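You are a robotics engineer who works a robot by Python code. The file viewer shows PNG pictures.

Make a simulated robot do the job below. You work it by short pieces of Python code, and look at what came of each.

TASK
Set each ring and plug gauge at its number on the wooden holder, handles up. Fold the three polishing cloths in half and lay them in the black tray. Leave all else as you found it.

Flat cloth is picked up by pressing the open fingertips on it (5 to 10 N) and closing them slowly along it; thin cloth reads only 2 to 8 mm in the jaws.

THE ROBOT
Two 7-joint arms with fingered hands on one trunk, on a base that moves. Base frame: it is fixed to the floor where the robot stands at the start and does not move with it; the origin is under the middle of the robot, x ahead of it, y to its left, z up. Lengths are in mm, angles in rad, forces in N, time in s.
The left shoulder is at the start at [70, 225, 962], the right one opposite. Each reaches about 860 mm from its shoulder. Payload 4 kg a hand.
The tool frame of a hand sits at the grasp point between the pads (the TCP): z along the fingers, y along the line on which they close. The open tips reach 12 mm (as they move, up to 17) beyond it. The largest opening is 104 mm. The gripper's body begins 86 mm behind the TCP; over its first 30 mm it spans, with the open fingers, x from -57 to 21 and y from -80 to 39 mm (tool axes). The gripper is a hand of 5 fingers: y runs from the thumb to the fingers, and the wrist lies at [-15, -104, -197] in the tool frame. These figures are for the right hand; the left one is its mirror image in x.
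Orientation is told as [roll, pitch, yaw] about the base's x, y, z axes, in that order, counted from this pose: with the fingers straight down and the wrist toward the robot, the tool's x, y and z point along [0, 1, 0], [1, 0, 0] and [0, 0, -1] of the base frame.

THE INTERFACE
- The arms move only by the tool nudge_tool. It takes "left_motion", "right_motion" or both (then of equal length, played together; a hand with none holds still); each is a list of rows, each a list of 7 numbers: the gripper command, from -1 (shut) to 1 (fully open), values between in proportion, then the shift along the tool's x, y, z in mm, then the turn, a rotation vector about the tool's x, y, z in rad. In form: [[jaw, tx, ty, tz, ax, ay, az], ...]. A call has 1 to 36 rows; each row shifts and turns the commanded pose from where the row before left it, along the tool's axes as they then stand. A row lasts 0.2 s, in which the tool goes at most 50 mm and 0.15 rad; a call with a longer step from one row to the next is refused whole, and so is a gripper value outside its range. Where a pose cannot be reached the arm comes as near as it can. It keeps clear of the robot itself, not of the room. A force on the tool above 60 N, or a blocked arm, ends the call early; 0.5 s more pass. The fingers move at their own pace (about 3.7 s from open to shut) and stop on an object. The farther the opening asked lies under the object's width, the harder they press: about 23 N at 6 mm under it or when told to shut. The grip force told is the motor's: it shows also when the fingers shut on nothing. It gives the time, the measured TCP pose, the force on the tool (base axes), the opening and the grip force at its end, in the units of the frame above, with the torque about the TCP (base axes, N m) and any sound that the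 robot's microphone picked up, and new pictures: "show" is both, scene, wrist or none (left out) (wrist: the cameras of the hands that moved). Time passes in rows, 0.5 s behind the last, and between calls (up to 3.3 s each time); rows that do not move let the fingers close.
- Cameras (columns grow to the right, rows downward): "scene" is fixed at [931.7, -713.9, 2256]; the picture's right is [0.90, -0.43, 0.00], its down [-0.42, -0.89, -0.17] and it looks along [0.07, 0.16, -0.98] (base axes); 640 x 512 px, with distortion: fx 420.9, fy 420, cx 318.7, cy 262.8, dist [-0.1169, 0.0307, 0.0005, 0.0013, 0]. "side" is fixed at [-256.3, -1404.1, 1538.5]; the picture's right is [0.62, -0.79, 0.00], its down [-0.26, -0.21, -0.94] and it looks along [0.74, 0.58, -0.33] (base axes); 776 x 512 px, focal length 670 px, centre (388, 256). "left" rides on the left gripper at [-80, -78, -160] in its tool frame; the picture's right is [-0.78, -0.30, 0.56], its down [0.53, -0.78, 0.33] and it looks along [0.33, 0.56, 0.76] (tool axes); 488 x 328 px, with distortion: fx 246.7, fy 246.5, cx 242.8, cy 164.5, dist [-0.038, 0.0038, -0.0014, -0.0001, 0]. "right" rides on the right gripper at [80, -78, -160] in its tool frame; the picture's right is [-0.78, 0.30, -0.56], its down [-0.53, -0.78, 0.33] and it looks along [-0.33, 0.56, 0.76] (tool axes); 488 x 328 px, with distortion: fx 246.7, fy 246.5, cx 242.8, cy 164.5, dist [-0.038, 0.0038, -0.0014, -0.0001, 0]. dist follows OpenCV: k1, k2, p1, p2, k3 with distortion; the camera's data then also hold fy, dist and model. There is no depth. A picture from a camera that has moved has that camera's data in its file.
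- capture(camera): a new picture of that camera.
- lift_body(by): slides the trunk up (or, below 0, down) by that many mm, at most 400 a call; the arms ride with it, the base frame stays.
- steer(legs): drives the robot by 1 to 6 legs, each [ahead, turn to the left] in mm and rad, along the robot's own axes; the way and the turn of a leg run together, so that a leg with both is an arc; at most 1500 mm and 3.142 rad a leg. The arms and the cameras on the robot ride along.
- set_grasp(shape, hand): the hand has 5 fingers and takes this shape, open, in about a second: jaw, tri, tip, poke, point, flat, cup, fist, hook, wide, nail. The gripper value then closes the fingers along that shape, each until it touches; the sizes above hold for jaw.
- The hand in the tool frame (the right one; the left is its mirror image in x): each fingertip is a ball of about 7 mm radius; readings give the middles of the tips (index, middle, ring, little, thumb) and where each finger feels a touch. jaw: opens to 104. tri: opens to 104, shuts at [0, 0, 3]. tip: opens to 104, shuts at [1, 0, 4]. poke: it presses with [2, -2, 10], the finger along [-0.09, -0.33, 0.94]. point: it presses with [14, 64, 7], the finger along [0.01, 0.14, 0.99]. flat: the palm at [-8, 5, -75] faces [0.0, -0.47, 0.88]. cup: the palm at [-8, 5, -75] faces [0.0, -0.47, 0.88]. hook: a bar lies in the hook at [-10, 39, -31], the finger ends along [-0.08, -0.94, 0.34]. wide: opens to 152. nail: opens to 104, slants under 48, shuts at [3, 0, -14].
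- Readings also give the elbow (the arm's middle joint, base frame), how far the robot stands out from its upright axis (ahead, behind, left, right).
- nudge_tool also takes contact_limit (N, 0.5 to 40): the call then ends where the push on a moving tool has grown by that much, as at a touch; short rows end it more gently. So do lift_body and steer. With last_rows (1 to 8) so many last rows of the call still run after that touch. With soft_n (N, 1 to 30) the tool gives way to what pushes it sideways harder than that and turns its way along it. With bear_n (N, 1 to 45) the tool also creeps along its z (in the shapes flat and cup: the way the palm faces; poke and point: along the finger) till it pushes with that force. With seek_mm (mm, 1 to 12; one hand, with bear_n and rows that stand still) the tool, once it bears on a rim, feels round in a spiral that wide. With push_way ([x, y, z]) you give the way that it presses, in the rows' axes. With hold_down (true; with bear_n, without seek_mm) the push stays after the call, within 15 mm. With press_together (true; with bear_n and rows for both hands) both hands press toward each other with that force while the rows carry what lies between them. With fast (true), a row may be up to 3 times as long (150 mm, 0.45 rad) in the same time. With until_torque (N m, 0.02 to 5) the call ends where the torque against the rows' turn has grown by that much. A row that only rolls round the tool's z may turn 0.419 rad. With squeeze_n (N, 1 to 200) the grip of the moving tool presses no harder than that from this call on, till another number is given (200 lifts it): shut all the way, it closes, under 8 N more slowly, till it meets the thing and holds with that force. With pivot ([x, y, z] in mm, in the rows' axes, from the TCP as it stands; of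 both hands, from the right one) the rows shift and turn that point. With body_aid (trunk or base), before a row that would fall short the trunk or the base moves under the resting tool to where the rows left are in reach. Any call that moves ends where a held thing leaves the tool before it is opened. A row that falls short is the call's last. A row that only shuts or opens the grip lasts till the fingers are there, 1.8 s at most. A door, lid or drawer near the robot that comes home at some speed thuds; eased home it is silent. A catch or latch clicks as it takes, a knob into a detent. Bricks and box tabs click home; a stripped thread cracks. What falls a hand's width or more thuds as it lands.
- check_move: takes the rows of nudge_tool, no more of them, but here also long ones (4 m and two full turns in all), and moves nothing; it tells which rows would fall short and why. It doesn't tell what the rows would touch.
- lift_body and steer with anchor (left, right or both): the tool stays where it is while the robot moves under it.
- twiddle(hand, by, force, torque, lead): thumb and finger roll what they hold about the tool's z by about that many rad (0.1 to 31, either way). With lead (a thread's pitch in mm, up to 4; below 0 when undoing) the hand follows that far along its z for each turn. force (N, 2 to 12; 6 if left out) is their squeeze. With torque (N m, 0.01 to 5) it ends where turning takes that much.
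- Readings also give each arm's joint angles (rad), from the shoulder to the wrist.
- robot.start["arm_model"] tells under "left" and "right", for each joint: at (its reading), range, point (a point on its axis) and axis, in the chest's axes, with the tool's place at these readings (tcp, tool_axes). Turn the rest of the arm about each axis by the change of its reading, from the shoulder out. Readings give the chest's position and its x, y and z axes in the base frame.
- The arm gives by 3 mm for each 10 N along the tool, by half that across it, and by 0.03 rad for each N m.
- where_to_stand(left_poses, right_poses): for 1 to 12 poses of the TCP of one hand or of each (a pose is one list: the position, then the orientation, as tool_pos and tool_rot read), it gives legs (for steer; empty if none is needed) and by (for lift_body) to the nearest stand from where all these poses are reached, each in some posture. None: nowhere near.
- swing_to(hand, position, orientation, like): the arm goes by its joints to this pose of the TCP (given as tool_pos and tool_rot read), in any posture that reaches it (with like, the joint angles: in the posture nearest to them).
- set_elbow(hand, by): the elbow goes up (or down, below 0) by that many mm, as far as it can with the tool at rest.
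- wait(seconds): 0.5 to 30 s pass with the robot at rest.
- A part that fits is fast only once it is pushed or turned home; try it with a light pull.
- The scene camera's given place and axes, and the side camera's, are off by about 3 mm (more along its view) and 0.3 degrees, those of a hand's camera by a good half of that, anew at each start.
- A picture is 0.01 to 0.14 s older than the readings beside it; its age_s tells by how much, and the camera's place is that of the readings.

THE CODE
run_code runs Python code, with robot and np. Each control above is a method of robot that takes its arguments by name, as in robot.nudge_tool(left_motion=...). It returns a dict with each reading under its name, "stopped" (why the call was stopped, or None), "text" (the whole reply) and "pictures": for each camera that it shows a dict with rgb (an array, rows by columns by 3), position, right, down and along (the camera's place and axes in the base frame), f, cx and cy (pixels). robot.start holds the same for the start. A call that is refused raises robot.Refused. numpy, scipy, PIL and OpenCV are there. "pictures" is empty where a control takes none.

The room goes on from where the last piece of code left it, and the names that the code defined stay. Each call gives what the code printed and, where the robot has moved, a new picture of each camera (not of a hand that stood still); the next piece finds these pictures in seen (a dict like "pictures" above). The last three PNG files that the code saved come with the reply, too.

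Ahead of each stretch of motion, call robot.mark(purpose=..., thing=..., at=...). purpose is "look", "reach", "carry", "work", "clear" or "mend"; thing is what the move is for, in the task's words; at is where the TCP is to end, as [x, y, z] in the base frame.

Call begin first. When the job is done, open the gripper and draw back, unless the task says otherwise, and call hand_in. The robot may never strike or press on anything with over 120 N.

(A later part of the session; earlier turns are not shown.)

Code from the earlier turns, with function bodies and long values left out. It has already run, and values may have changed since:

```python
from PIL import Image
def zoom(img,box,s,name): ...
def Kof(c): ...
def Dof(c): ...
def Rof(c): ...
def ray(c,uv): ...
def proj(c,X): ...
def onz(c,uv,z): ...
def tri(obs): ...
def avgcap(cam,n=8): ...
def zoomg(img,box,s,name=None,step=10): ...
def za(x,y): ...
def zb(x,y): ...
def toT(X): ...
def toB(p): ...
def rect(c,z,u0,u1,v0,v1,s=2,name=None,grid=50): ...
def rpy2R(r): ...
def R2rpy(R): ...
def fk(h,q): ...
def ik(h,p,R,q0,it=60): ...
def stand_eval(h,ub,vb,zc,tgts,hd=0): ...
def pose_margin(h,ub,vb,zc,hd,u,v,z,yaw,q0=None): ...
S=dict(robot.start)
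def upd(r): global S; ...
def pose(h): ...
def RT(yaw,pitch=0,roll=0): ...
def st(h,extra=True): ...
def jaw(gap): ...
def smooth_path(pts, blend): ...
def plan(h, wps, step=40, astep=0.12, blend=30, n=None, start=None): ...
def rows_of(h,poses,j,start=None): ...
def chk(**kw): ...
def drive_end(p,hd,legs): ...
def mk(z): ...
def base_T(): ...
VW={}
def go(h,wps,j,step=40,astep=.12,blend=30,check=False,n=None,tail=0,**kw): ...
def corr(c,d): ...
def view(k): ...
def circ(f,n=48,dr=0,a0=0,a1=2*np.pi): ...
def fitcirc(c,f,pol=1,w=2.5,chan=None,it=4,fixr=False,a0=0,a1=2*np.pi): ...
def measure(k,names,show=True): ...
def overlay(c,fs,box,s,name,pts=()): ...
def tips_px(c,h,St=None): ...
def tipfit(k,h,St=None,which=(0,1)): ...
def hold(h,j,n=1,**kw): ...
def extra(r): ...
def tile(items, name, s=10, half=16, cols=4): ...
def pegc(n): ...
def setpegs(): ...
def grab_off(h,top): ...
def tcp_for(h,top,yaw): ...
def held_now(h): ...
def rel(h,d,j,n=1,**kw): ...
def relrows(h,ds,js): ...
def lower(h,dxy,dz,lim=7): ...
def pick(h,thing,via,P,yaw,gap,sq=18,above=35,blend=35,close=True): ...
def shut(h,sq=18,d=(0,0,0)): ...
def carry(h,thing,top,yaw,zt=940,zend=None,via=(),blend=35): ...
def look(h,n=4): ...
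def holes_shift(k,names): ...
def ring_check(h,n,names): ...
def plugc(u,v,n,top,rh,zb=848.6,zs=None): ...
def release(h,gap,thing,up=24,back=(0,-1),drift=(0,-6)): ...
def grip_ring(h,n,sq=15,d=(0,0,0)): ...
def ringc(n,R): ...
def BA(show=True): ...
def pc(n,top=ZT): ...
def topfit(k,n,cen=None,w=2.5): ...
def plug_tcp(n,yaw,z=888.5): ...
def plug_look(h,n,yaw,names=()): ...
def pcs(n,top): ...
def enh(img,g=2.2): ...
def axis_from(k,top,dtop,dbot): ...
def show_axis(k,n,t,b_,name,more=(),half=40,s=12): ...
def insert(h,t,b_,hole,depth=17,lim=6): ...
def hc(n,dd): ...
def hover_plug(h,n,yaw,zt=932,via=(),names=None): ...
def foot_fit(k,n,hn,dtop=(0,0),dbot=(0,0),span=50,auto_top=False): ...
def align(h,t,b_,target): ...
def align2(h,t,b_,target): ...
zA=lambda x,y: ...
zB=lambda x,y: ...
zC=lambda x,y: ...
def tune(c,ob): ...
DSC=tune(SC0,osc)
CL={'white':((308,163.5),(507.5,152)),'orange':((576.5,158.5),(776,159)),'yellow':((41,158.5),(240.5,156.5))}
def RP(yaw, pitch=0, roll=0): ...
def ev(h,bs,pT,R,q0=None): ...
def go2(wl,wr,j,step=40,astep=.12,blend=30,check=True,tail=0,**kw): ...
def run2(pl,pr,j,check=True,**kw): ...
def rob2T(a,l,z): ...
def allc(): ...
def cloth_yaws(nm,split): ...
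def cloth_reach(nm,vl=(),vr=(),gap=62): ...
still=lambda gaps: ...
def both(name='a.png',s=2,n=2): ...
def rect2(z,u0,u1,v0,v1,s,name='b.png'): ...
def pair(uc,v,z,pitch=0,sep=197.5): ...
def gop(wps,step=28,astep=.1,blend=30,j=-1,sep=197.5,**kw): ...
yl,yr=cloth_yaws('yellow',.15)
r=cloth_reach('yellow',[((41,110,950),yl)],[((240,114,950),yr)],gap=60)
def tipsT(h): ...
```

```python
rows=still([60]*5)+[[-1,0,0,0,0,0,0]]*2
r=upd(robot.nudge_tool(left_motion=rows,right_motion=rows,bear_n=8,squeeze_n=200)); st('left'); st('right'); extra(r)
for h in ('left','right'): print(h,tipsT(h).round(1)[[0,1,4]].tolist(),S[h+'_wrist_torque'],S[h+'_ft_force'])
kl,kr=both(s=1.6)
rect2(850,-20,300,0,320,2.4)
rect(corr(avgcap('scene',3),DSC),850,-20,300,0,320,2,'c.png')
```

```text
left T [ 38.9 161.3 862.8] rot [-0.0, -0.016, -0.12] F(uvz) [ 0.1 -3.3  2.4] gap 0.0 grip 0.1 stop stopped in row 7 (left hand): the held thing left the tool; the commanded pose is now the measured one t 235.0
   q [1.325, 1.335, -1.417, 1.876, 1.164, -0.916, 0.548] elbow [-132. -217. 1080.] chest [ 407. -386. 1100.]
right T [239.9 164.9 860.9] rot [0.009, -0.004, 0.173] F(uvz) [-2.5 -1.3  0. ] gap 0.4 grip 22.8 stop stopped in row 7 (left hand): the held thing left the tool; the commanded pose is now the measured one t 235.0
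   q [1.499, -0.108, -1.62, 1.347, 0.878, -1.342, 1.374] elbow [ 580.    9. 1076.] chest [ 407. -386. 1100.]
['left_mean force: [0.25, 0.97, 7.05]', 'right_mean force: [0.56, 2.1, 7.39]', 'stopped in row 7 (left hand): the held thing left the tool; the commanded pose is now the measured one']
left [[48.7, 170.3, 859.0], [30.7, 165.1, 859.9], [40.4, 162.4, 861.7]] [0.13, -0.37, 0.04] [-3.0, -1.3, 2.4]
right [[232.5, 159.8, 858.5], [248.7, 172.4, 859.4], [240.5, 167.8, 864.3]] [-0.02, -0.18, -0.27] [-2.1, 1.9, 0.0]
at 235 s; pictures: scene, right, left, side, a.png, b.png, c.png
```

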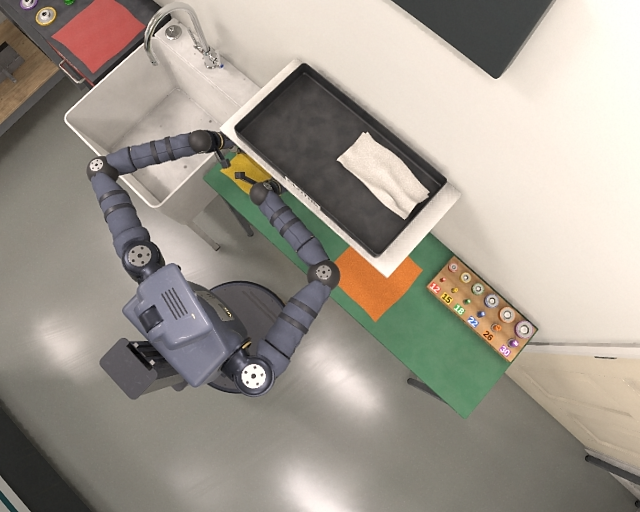

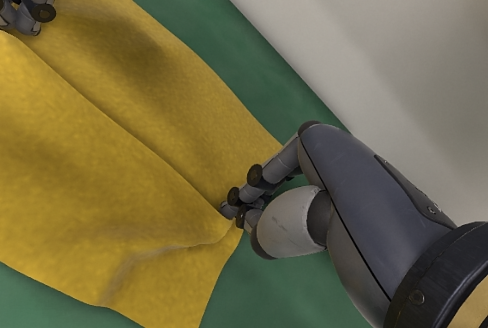

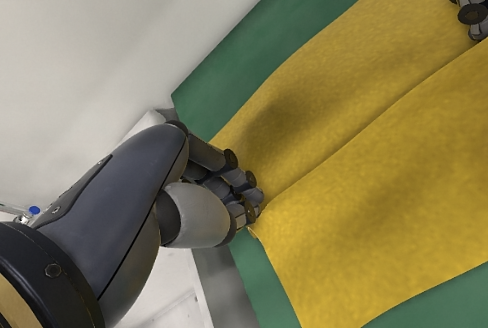

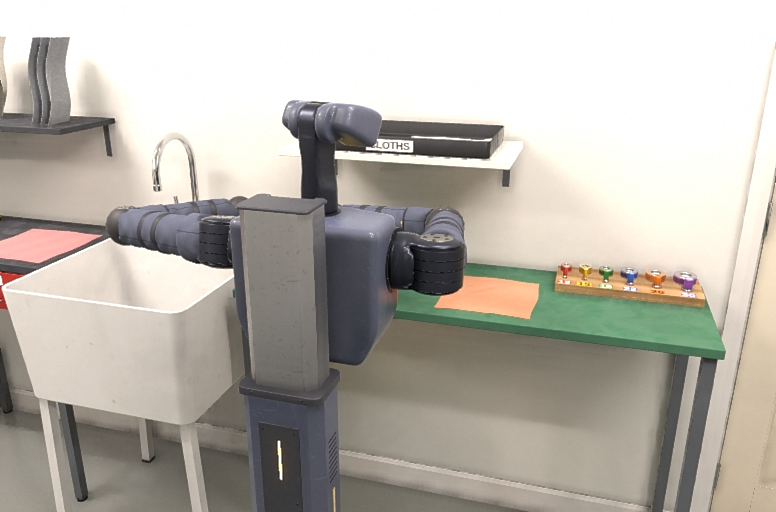

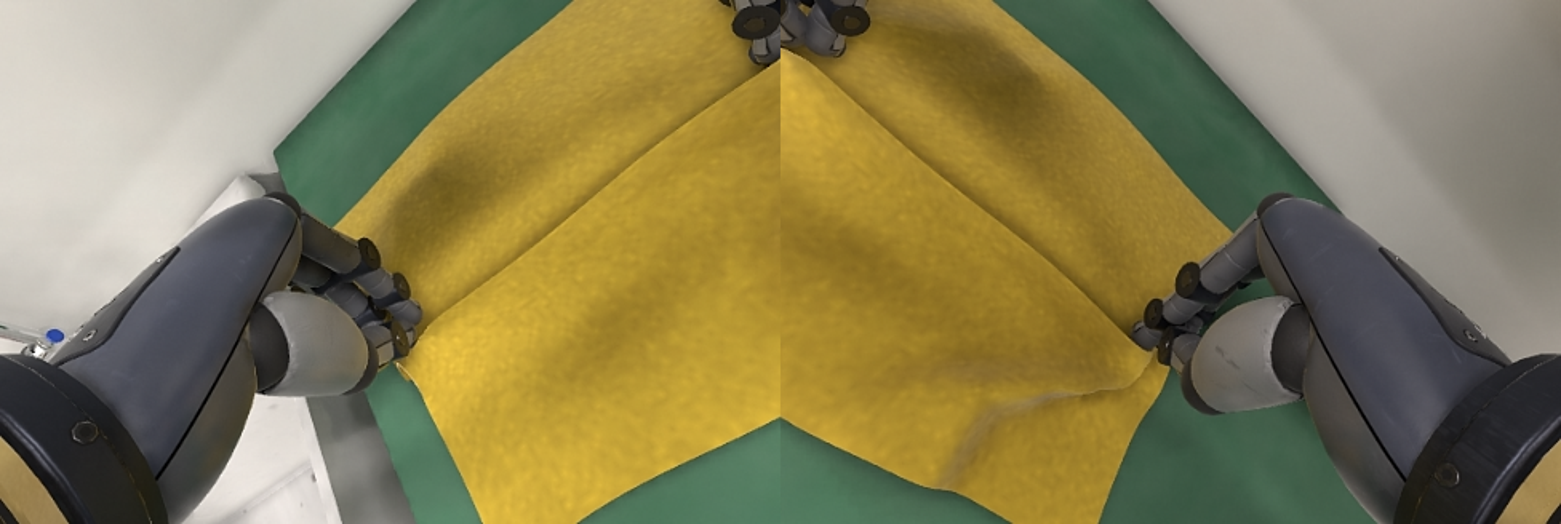

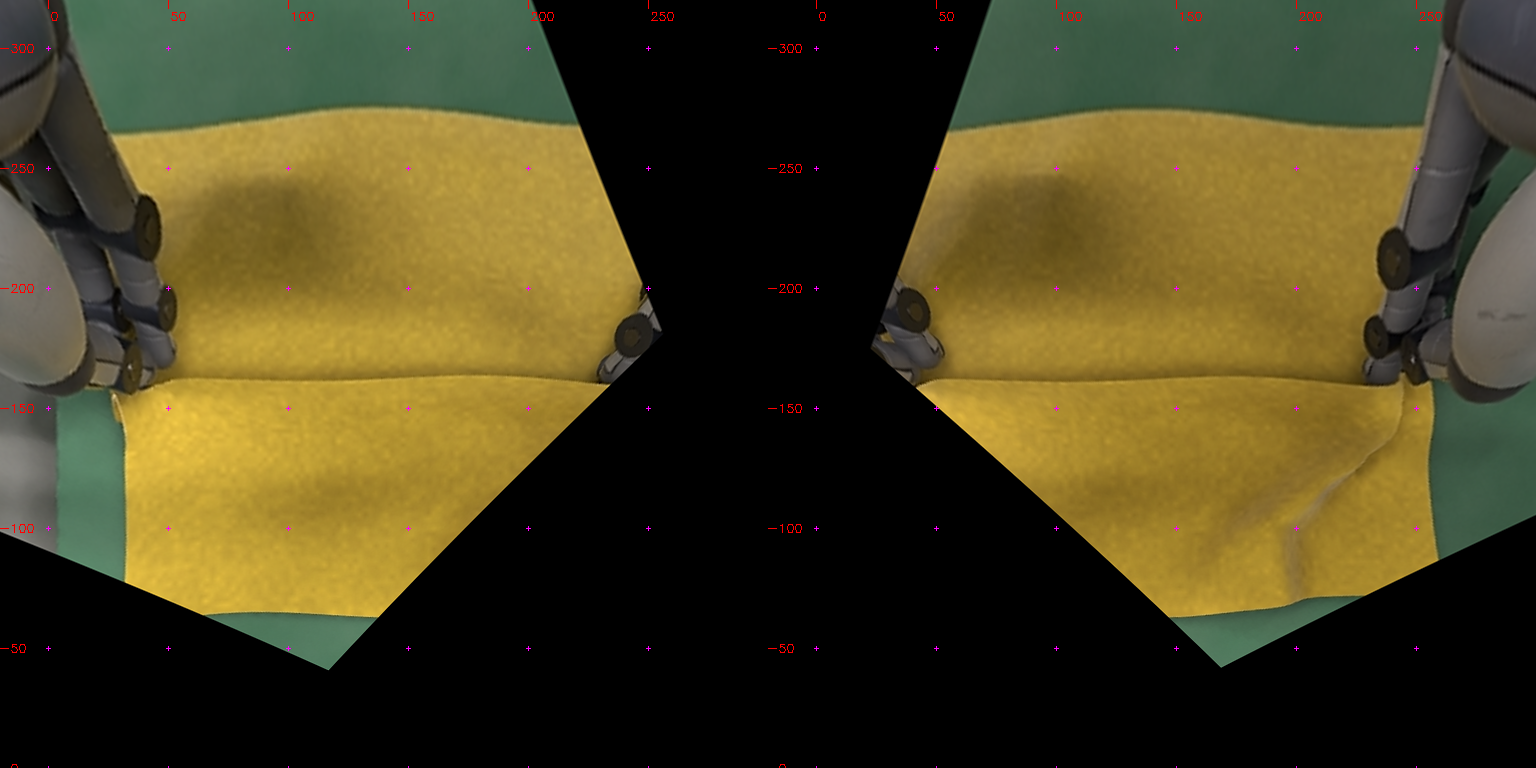

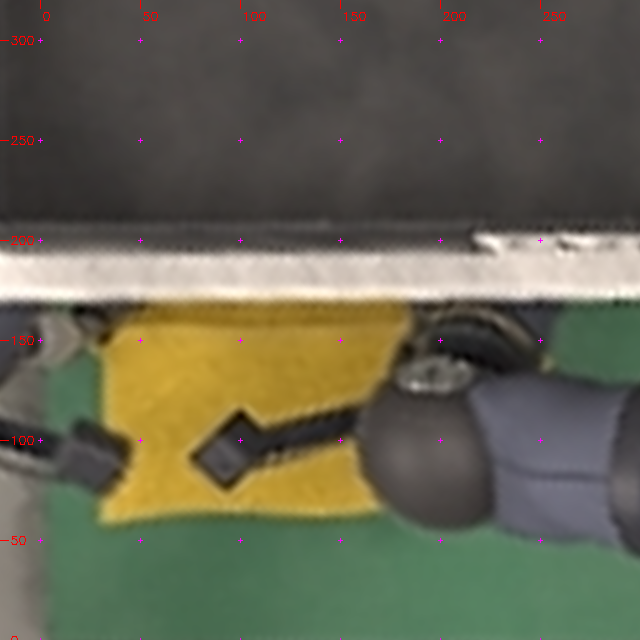

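```python
kl=look('left',4); kr=look('right',4)
a=Image.fromarray(VW[kl]['rgb']).crop((195,155,305,265)).resize((770,770),Image.BICUBIC)
b=Image.fromarray(VW[kr]['rgb']).crop((183,155,293,265)).resize((770,770),Image.BICUBIC)
Image.fromarray(np.concatenate([np.array(a),np.array(b)],1)).save('a.png')
a=Image.fromarray(VW[kr]['rgb']).crop((0,0,80,80)).resize((640,640),Image.BICUBIC)
b=Image.fromarray(VW[kl]['rgb']).crop((408,0,488,80)).resize((640,640),Image.BICUBIC)
Image.fromarray(np.concatenate([np.array(a),np.array(b)],1)).save('b.png')
print(r['text'])
```

```text
time: 235.0
left_tool_pos: [963.9, -8.8, 862.8]
left_tool_rot: [0.0, -0.016, 0.255]
left_ft_force: [-3.0, -1.3, 2.4]
left_mean force: [0.25, 0.97, 7.05]
left_wrist_torque: [0.13, -0.37, 0.04]
left_finger_gap: 0.0
left_grip_force: 0.1
left_shape: tri
left_fingertips: [[-8.7, 10.1, 4.0], [8.6, 2.8, 2.9], [25.1, -7.1, -56.2], [36.1, -8.0, -62.1], [-1.4, 1.3, 1.1]]
left_joint angles: [1.325, 1.335, -1.417, 1.876, 1.164, -0.916, 0.548]
left_elbow: [549.0, 12.0, 1080.0]
right_tool_pos: [1040.9, -194.5, 860.9]
right_tool_rot: [0.009, -0.004, 0.548]
right_ft_force: [-2.1, 1.9, 0.0]
right_mean force: [0.56, 2.1, 7.39]
right_wrist_torque: [-0.02, -0.18, -0.27]
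right_finger_gap: 0.4
right_grip_force: 22.8
right_shape: tri
right_fingertips: [[8.1, -3.7, 2.5], [-10.0, 5.9, 1.4], [-24.9, -4.6, -66.2], [-37.8, -4.5, -70.6], [-1.1, 2.8, -3.4]]
right_joint angles: [1.499, -0.108, -1.62, 1.347, 0.878, -1.342, 1.374]
right_elbow: [1020.0, -568.0, 1076.0]
left joints allow a turn about the tool's z of: [3.142, -2.618]
right joints allow a turn about the tool's z of: [0.698, -1.92]
trunk travel left (down, up): [-596.0, 344.0]
robot x, y, heading: [590.9, -551.4, 0.366]
stands out: [600.0, 270.0, 610.0, 310.0]
chest position: [589.1, -551.8, 1100.4]
chest axes: [[0.9332, 0.3595, 0.0008], [-0.3595, 0.9332, -0.0003], [-0.0009, 0.0, 1.0]]
stopped in row 7 (left hand): the held thing left the tool; the commanded pose is now the measured one
at 235 s; pictures: a.png, b.png
```

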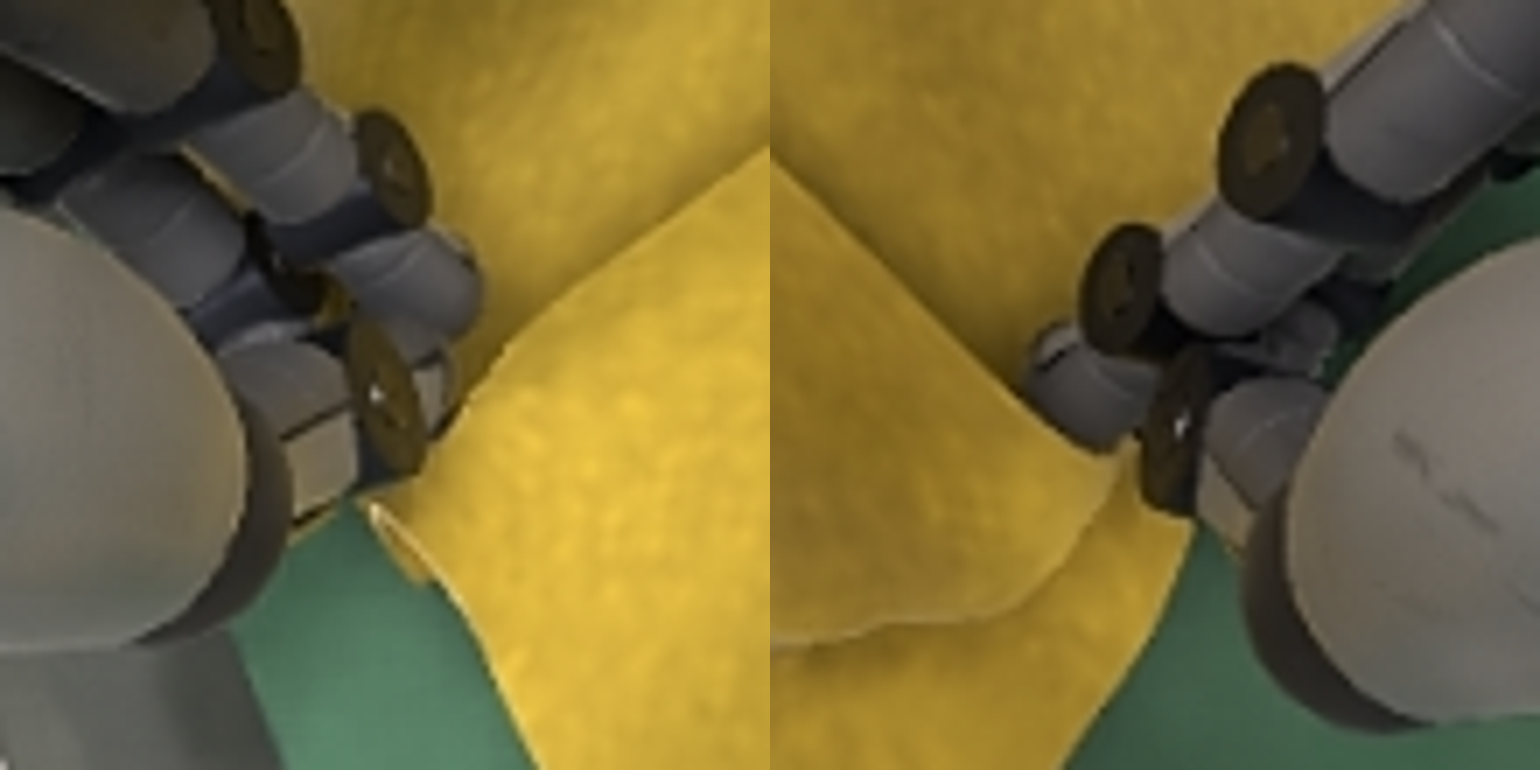

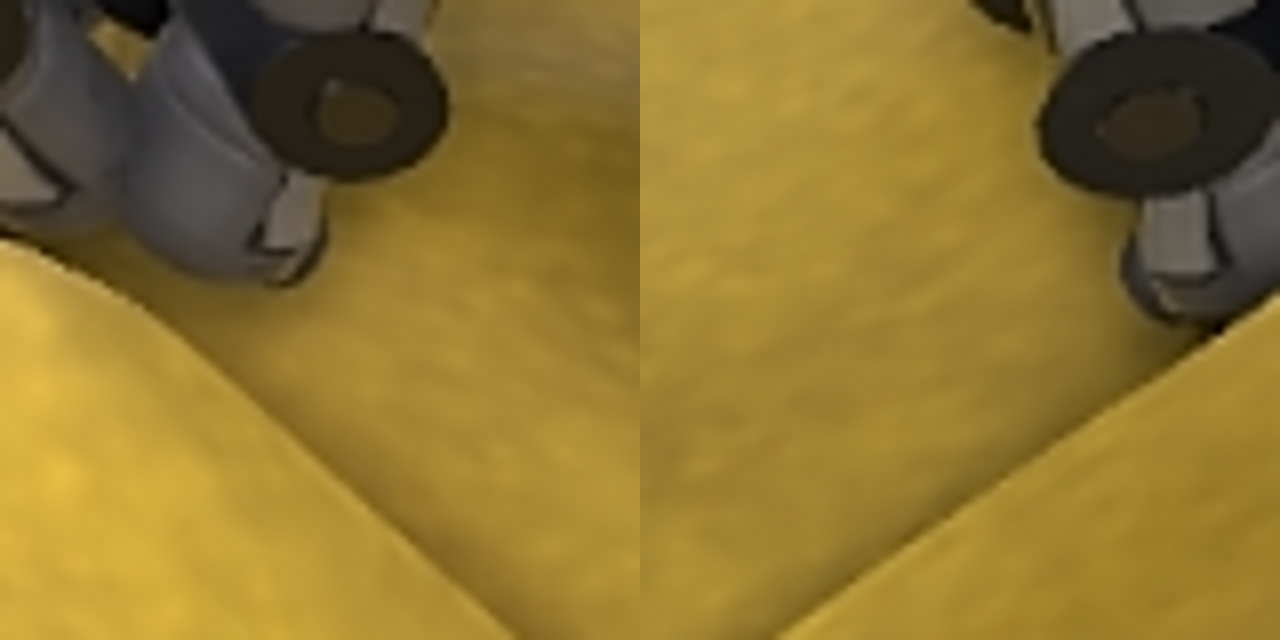

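```python
robot.mark(purpose='work',thing='yellow polishing cloth (fold)',at=toB([39,161,947]).tolist())
dz=[0,0,8,10,12]
r=upd(robot.nudge_tool(left_motion=relrows('left',[(0,0,d) for d in dz],[-1]*5),right_motion=relrows('right',[(0,0,d) for d in dz],[-1]*5),squeeze_n=200)); st('left'); st('right'); extra(r)
print(S['left_fingertips'],S['right_fingertips'])
kl,kr=both(s=1.6)
rect2(850,-20,300,0,320,2.4)
```

```text
left T [ 39.3 162.3 890.9] rot [0.0, -0.012, -0.12] F(uvz) [ 2.1 -0.5 -1.8] gap 0.0 grip 2.8 stop None t 236.6
   q [1.367, 1.337, -1.377, 1.883, 1.215, -0.99, 0.52] elbow [-133. -217. 1085.] chest [ 407. -385. 1101.]
right T [240.5 165.3 890.4] rot [0.009, -0.004, 0.173] F(uvz) [-1.5  0.6 -1.4] gap 0.0 grip 17.4 stop None t 236.6
   q [1.539, -0.105, -1.576, 1.36, 0.911, -1.386, 1.349] elbow [ 581.    9. 1090.] chest [ 407. -385. 1101.]
[]
[[-10.4, 5.4, 4.4], [10.3, -5.8, -2.4], [25.7, -5.3, -65.2], [36.1, -6.3, -70.1], [-0.3, 8.0, -1.3]] [[7.8, -4.3, 2.5], [-10.0, 6.5, 2.1], [-24.9, -4.6, -66.2], [-37.8, -4.5, -70.6], [-1.0, 3.9, -2.2]]
at 237 s; pictures: scene, right, left, side, a.png, b.png
```

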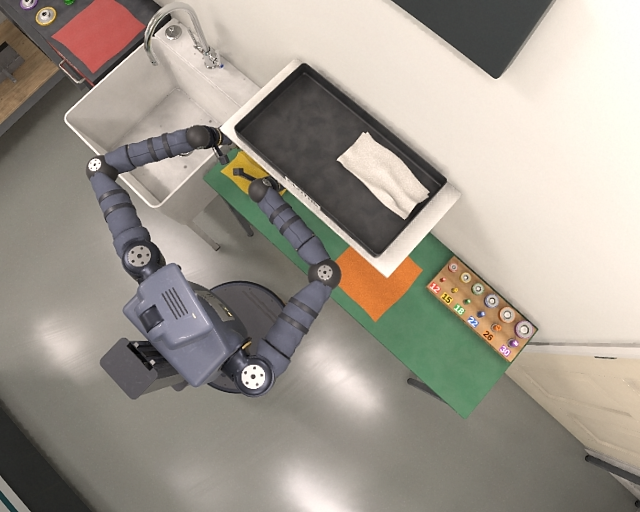

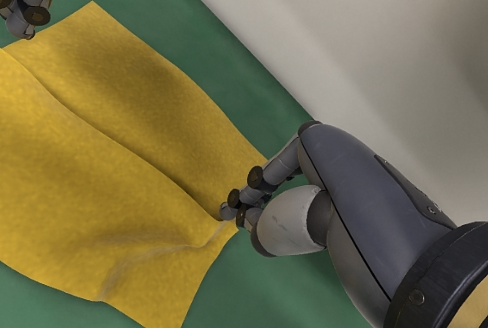

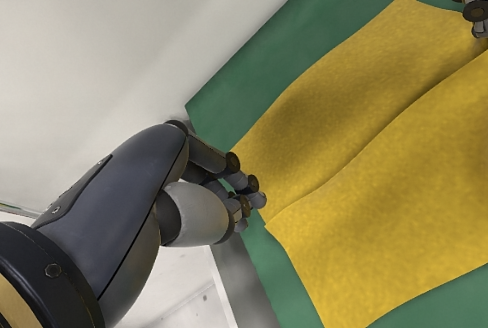

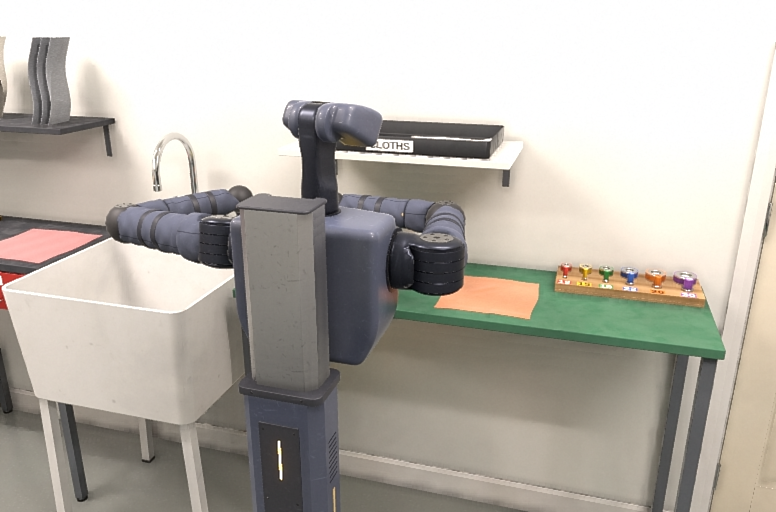

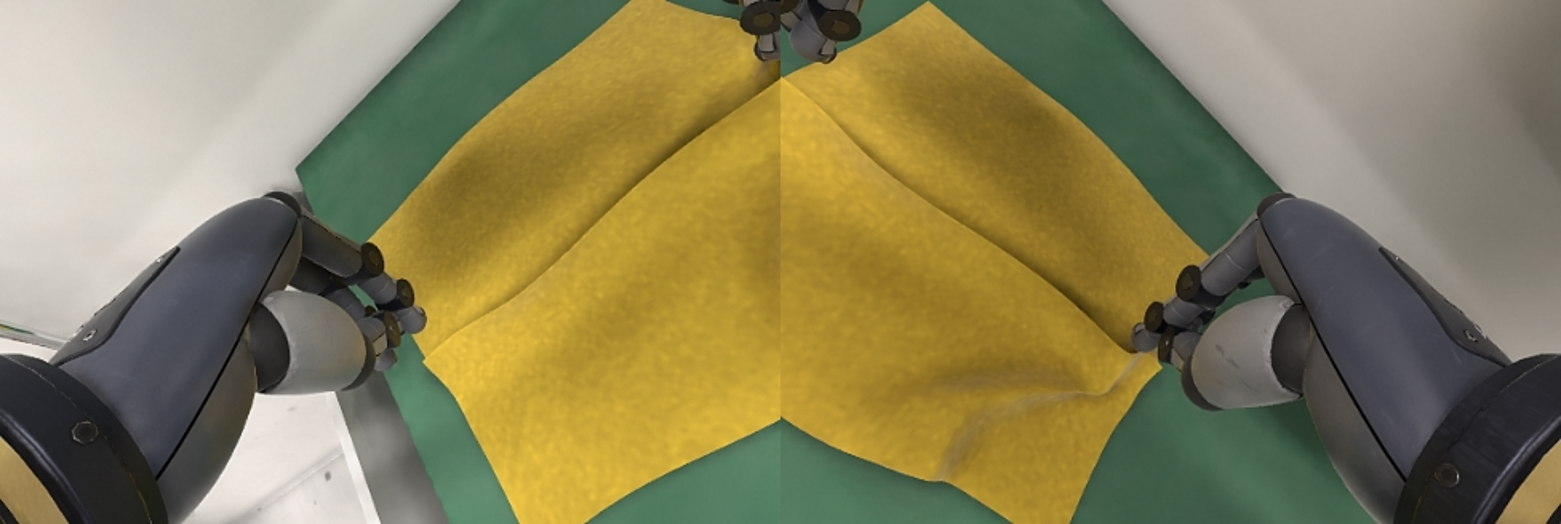

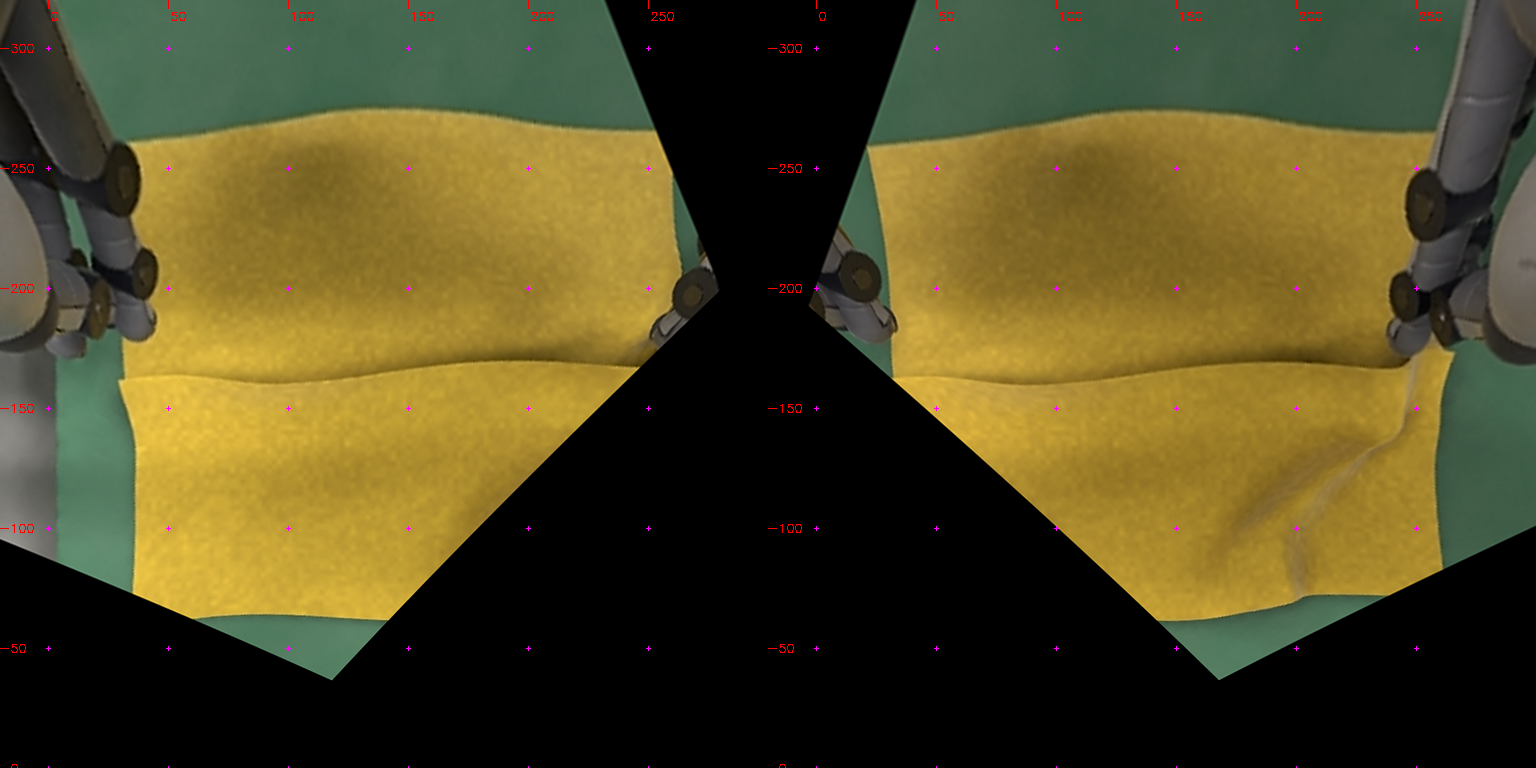

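```python
robot.mark(purpose='mend',thing='yellow polishing cloth',at=toB([56,159,861]).tolist())
P=plan('left',[((56,159,886),-.18)],4,.02,0)
rows=rows_of('left',P,jaw(46))+still([46])
n1=len(rows)
rows+= [[jaw(46),0,0,7,0,0,0]]*3
print(robot.check_move(left_motion=rows)['text'][:300])
r=upd(robot.nudge_tool(left_motion=rows)); st('left'); st('right'); extra(r)
print(tipsT('left').round(1)[[0,1,4]].tolist())
kl,kr=both(s=1.6)
rect2(850,-20,300,0,320,2.4)
```

```text
every row is in reach
left fingertips at the last pose, as now bent (base frame): [[975.0, -35.0, 861.0], [960.0, -17.0, 867.0], [958.0, -2.0, 930.0], [955.0, 9.0, 935.0], [976.0, -24.0, 866.0]]
left T [ 55.9 159.3 864.5] rot [-0.003, -0.002, -0.178] F(uvz) [ 0.9 -0.5  0.2] gap 47.1 grip 0.2 stop None t 239.1
   q [1.314, 1.314, -1.393, 1.892, 1.192, -0.935, 0.508] elbow [-131. -211. 1078.] chest [ 407. -385. 1101.]
right T [240.2 165.2 889.8] rot [0.009, -0.004, 0.173] F(uvz) [-1.5  0.6 -1.4] gap 0.0 grip 3.4 stop None t 239.1
   q [1.538, -0.105, -1.576, 1.36, 0.911, -1.384, 1.349] elbow [ 581.    9. 1090.] chest [ 407. -385. 1101.]
[]
[[70.4, 187.5, 860.3], [52.8, 190.3, 860.5], [50.7, 128.7, 861.1]]
at 239 s; pictures: scene, left, side, a.png, b.png
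```

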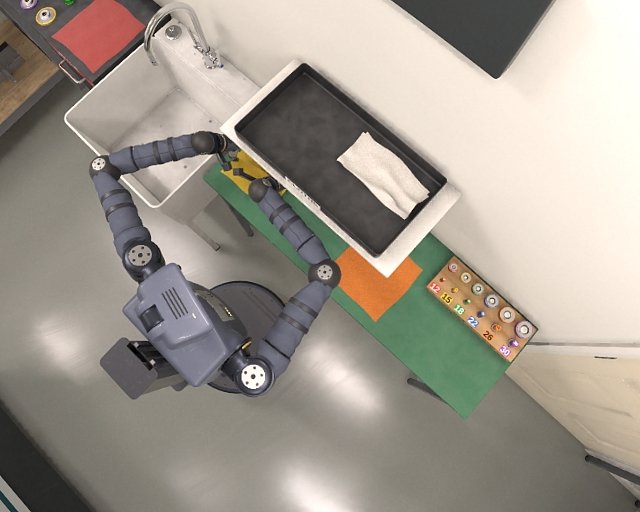

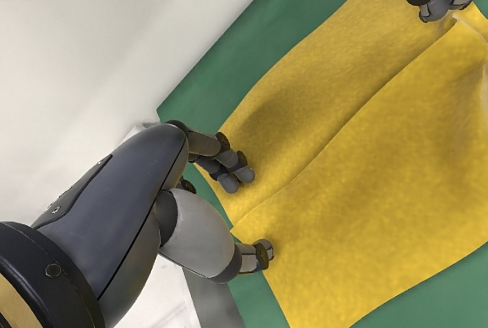

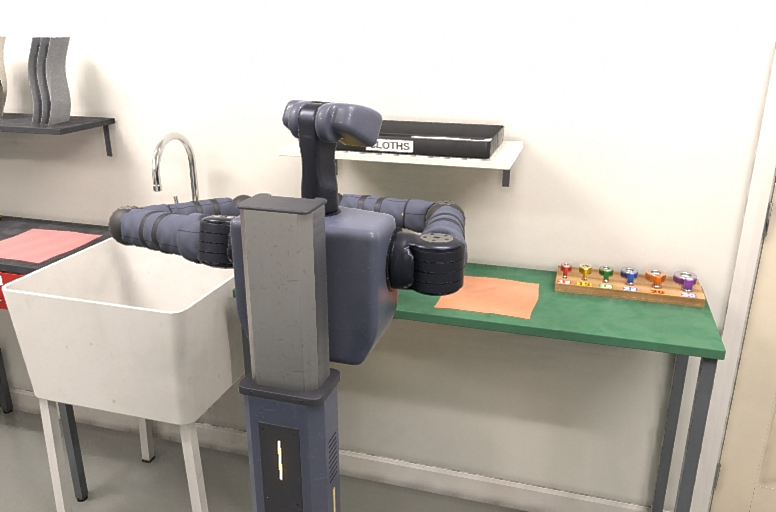

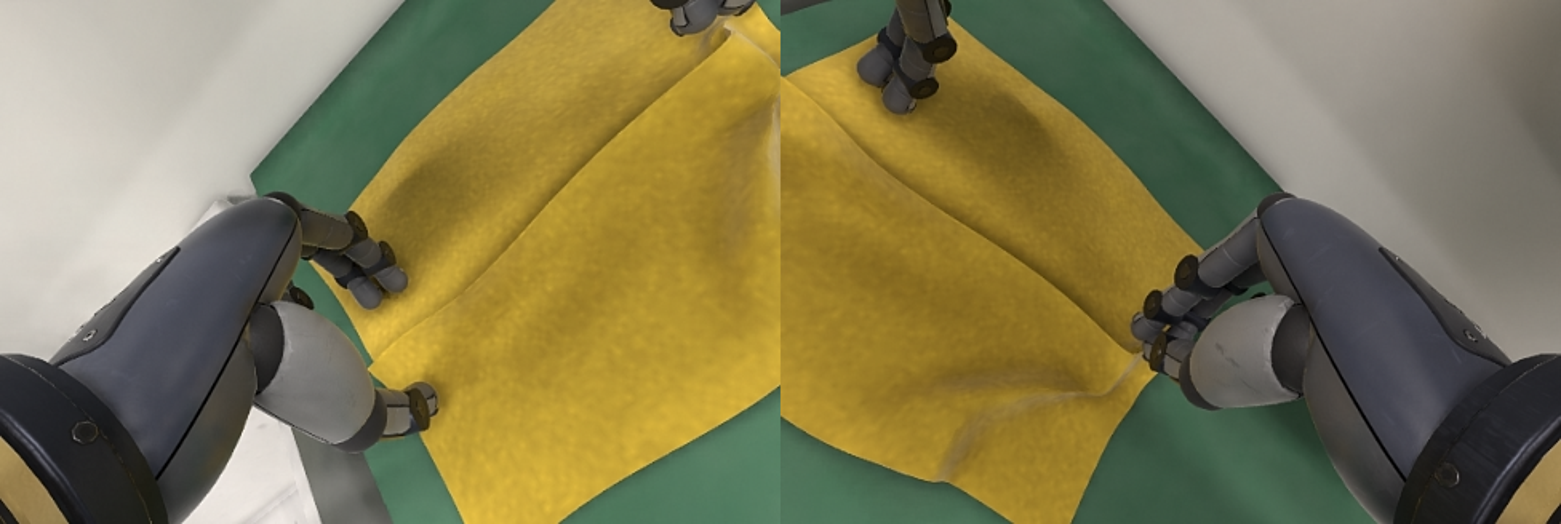

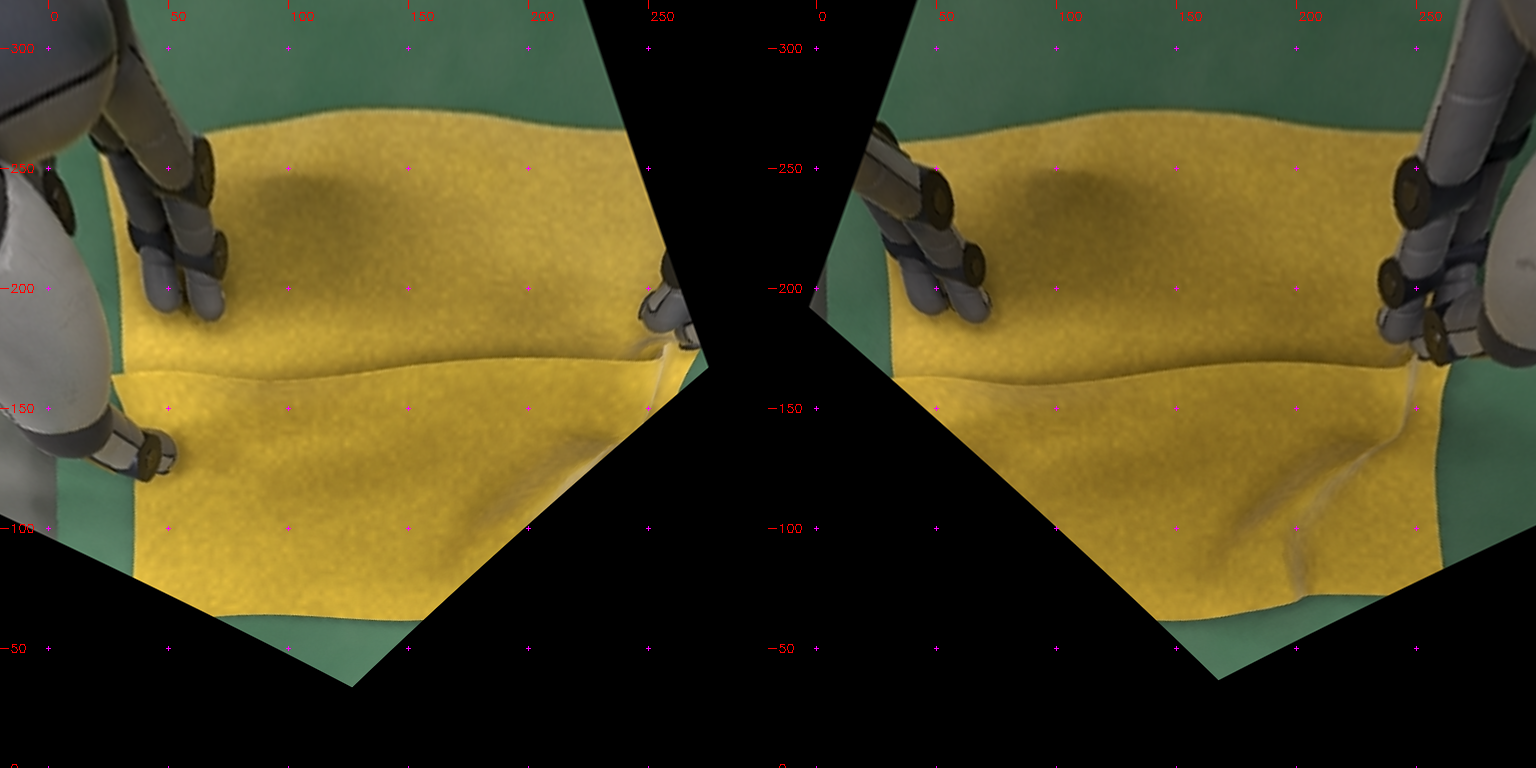

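```python
print(S['right_fingertips'],S['right_grip_force'])
import linecache
ks=[k for k in linecache.cache if not k.startswith('/')]
print(len(ks),ks[-5:])
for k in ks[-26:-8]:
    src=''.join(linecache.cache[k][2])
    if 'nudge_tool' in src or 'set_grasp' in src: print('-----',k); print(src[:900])
kl=look('left',4); kr=look('right',4)
a=Image.fromarray(VW[kl]['rgb']).crop((400,0,488,88)).resize((770,770),Image.BICUBIC)
b=Image.fromarray(VW[kr]['rgb']).crop((183,155,293,265)).resize((770,770),Image.BICUBIC)
Image.fromarray(np.concatenate([np.array(a),np.array(b)],1)).save('a.png')
```

```text
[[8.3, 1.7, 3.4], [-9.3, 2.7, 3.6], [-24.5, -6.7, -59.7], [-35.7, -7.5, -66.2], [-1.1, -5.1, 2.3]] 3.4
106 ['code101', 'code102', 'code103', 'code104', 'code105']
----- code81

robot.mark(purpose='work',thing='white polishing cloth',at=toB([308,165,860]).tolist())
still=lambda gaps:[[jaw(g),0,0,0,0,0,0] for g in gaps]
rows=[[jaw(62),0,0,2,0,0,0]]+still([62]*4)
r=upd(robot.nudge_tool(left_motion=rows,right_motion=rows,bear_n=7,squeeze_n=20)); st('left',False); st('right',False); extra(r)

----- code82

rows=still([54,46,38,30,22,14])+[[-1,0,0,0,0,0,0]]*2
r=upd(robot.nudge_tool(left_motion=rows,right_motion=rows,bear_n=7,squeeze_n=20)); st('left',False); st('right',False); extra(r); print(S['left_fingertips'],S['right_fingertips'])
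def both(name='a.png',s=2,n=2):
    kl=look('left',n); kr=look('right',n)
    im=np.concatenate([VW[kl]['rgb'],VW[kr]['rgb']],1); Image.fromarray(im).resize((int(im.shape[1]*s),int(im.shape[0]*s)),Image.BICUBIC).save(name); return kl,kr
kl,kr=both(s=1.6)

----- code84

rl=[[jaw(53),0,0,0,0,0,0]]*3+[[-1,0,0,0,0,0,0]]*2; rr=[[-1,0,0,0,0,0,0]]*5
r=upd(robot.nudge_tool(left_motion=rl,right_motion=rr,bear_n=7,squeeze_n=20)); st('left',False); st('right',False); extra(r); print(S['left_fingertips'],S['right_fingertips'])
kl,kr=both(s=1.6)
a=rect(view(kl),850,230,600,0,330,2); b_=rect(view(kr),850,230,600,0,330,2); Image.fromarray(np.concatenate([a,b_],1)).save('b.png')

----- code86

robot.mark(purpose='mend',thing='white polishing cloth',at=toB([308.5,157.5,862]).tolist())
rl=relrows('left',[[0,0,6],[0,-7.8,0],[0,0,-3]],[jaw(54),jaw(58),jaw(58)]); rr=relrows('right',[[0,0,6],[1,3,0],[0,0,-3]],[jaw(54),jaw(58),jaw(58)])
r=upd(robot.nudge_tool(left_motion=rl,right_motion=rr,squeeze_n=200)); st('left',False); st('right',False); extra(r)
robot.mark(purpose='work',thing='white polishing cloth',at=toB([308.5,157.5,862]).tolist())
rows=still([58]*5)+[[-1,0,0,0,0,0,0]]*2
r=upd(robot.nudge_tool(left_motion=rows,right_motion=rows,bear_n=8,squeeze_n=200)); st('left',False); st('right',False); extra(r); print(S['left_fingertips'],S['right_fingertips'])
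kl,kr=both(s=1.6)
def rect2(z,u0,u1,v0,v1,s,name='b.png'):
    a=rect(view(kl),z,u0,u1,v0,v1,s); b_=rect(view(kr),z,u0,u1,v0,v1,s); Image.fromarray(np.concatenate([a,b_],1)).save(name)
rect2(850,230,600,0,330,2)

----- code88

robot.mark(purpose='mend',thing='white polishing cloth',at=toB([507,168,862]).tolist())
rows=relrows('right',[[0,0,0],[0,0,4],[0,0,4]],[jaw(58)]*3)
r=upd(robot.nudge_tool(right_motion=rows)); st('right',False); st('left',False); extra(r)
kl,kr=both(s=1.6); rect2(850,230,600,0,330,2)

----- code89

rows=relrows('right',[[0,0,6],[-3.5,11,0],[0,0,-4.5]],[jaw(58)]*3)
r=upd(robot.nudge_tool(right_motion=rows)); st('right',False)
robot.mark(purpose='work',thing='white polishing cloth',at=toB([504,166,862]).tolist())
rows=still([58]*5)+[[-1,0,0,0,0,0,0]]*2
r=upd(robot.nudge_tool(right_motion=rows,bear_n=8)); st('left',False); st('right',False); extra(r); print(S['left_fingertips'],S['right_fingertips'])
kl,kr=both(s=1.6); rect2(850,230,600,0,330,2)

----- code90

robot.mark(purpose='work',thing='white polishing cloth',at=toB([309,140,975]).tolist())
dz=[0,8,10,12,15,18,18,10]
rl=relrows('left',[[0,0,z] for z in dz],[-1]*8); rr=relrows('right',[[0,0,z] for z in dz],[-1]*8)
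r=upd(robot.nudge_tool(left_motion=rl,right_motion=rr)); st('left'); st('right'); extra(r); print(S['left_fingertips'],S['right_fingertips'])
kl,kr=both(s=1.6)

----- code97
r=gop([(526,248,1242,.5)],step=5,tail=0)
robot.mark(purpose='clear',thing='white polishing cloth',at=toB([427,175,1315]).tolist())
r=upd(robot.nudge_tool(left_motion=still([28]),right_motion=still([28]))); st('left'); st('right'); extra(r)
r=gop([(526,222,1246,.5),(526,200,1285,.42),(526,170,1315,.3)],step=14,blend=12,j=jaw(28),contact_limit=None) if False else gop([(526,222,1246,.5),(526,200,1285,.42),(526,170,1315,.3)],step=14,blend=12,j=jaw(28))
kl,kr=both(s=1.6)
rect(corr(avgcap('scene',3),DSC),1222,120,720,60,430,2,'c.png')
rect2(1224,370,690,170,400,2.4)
at 239 s; pictures: a.png
```

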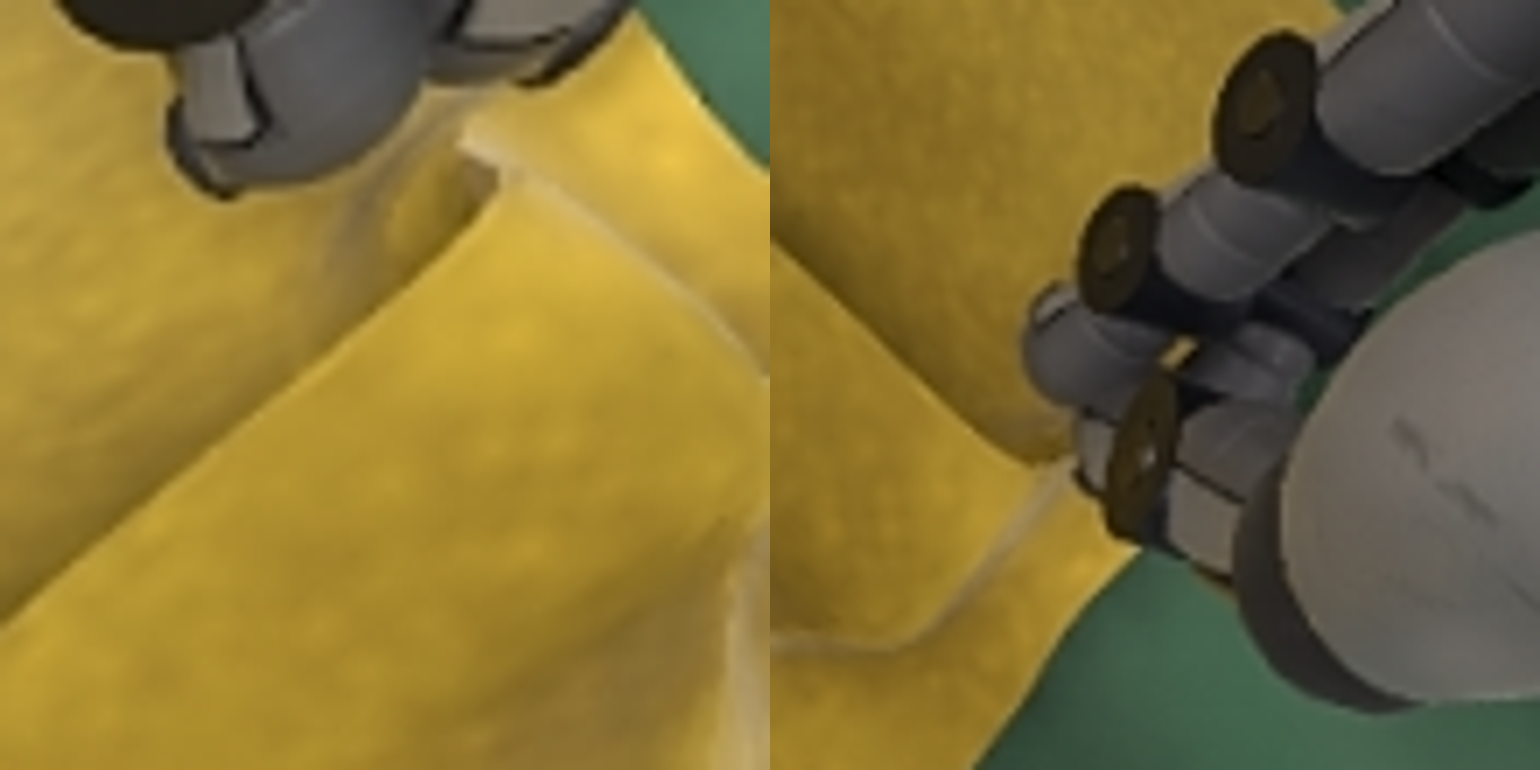

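```python
print(tipsT('right').round(1)[[0,1,4]].tolist())
try:
    print(tri([(view(kl),(453.1,16.0)),(view(kr),(225.1,220.4))]))
except Exception as e: print('E',e)
sd=avgcap('side',3); Image.fromarray(sd['rgb']).crop((180,200,420,330)).resize((1440,780),Image.BICUBIC).save('a.png')
```

```text
[[231.7, 165.4, 886.5], [248.9, 169.4, 886.1], [242.2, 160.3, 887.5]]
(array([1039.83, -197.31,  869.29]), [array([1.1, 0.3]), array([ 0.3, -0.7])])
at 239 s; pictures: a.png
```

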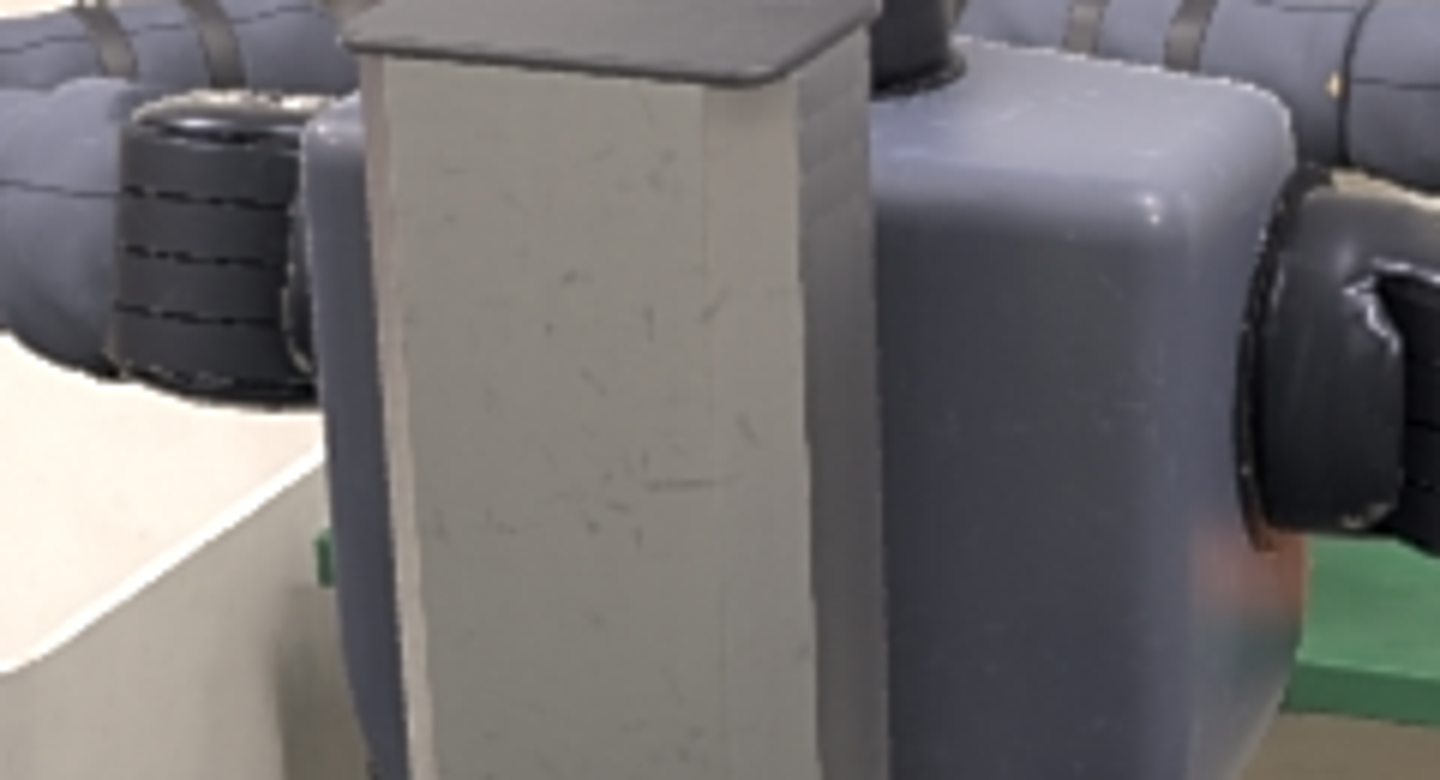

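```python
rows=still([46]*4)+[[-1,0,0,0,0,0,0]]*2
r=upd(robot.nudge_tool(left_motion=rows,bear_n=7,squeeze_n=200)); st('left'); st('right'); extra(r)
print(S['left_fingertips'],S['right_fingertips'])
kl,kr=both(s=1.6)
rect2(850,-20,300,0,320,2.4)
```

```text
left T [ 56.5 159.7 860. ] rot [-0.002, -0.007, -0.178] F(uvz) [0.5 1.3 4.5] gap 12.1 grip 22.2 stop None t 242.2
   q [1.302, 1.312, -1.395, 1.89, 1.176, -0.922, 0.515] elbow [-131. -210. 1077.] chest [ 407. -386. 1101.]
right T [240.4 165.2 890.1] rot [0.009, -0.004, 0.173] F(uvz) [-0.9  0.9  0.8] gap 0.0 grip 3.2 stop None t 242.2
   q [1.538, -0.105, -1.576, 1.358, 0.911, -1.384, 1.349] elbow [ 581.    9. 1090.] chest [ 407. -386. 1101.]
['left_mean force: [0.13, 0.24, 5.3]', 'right_mean force: [-0.1, 2.29, -0.65]']
[[-7.2, 8.2, 1.1], [9.1, 3.8, 1.2], [23.5, -6.7, -61.8], [36.7, -8.0, -66.7], [-2.4, -4.6, -1.0]] [[8.3, 1.7, 3.4], [-9.3, 2.7, 3.6], [-24.9, -5.8, -61.4], [-36.6, -8.0, -67.6], [-0.1, -4.8, 2.4]]
at 242 s; pictures: scene, left, side, a.png, b.png
```

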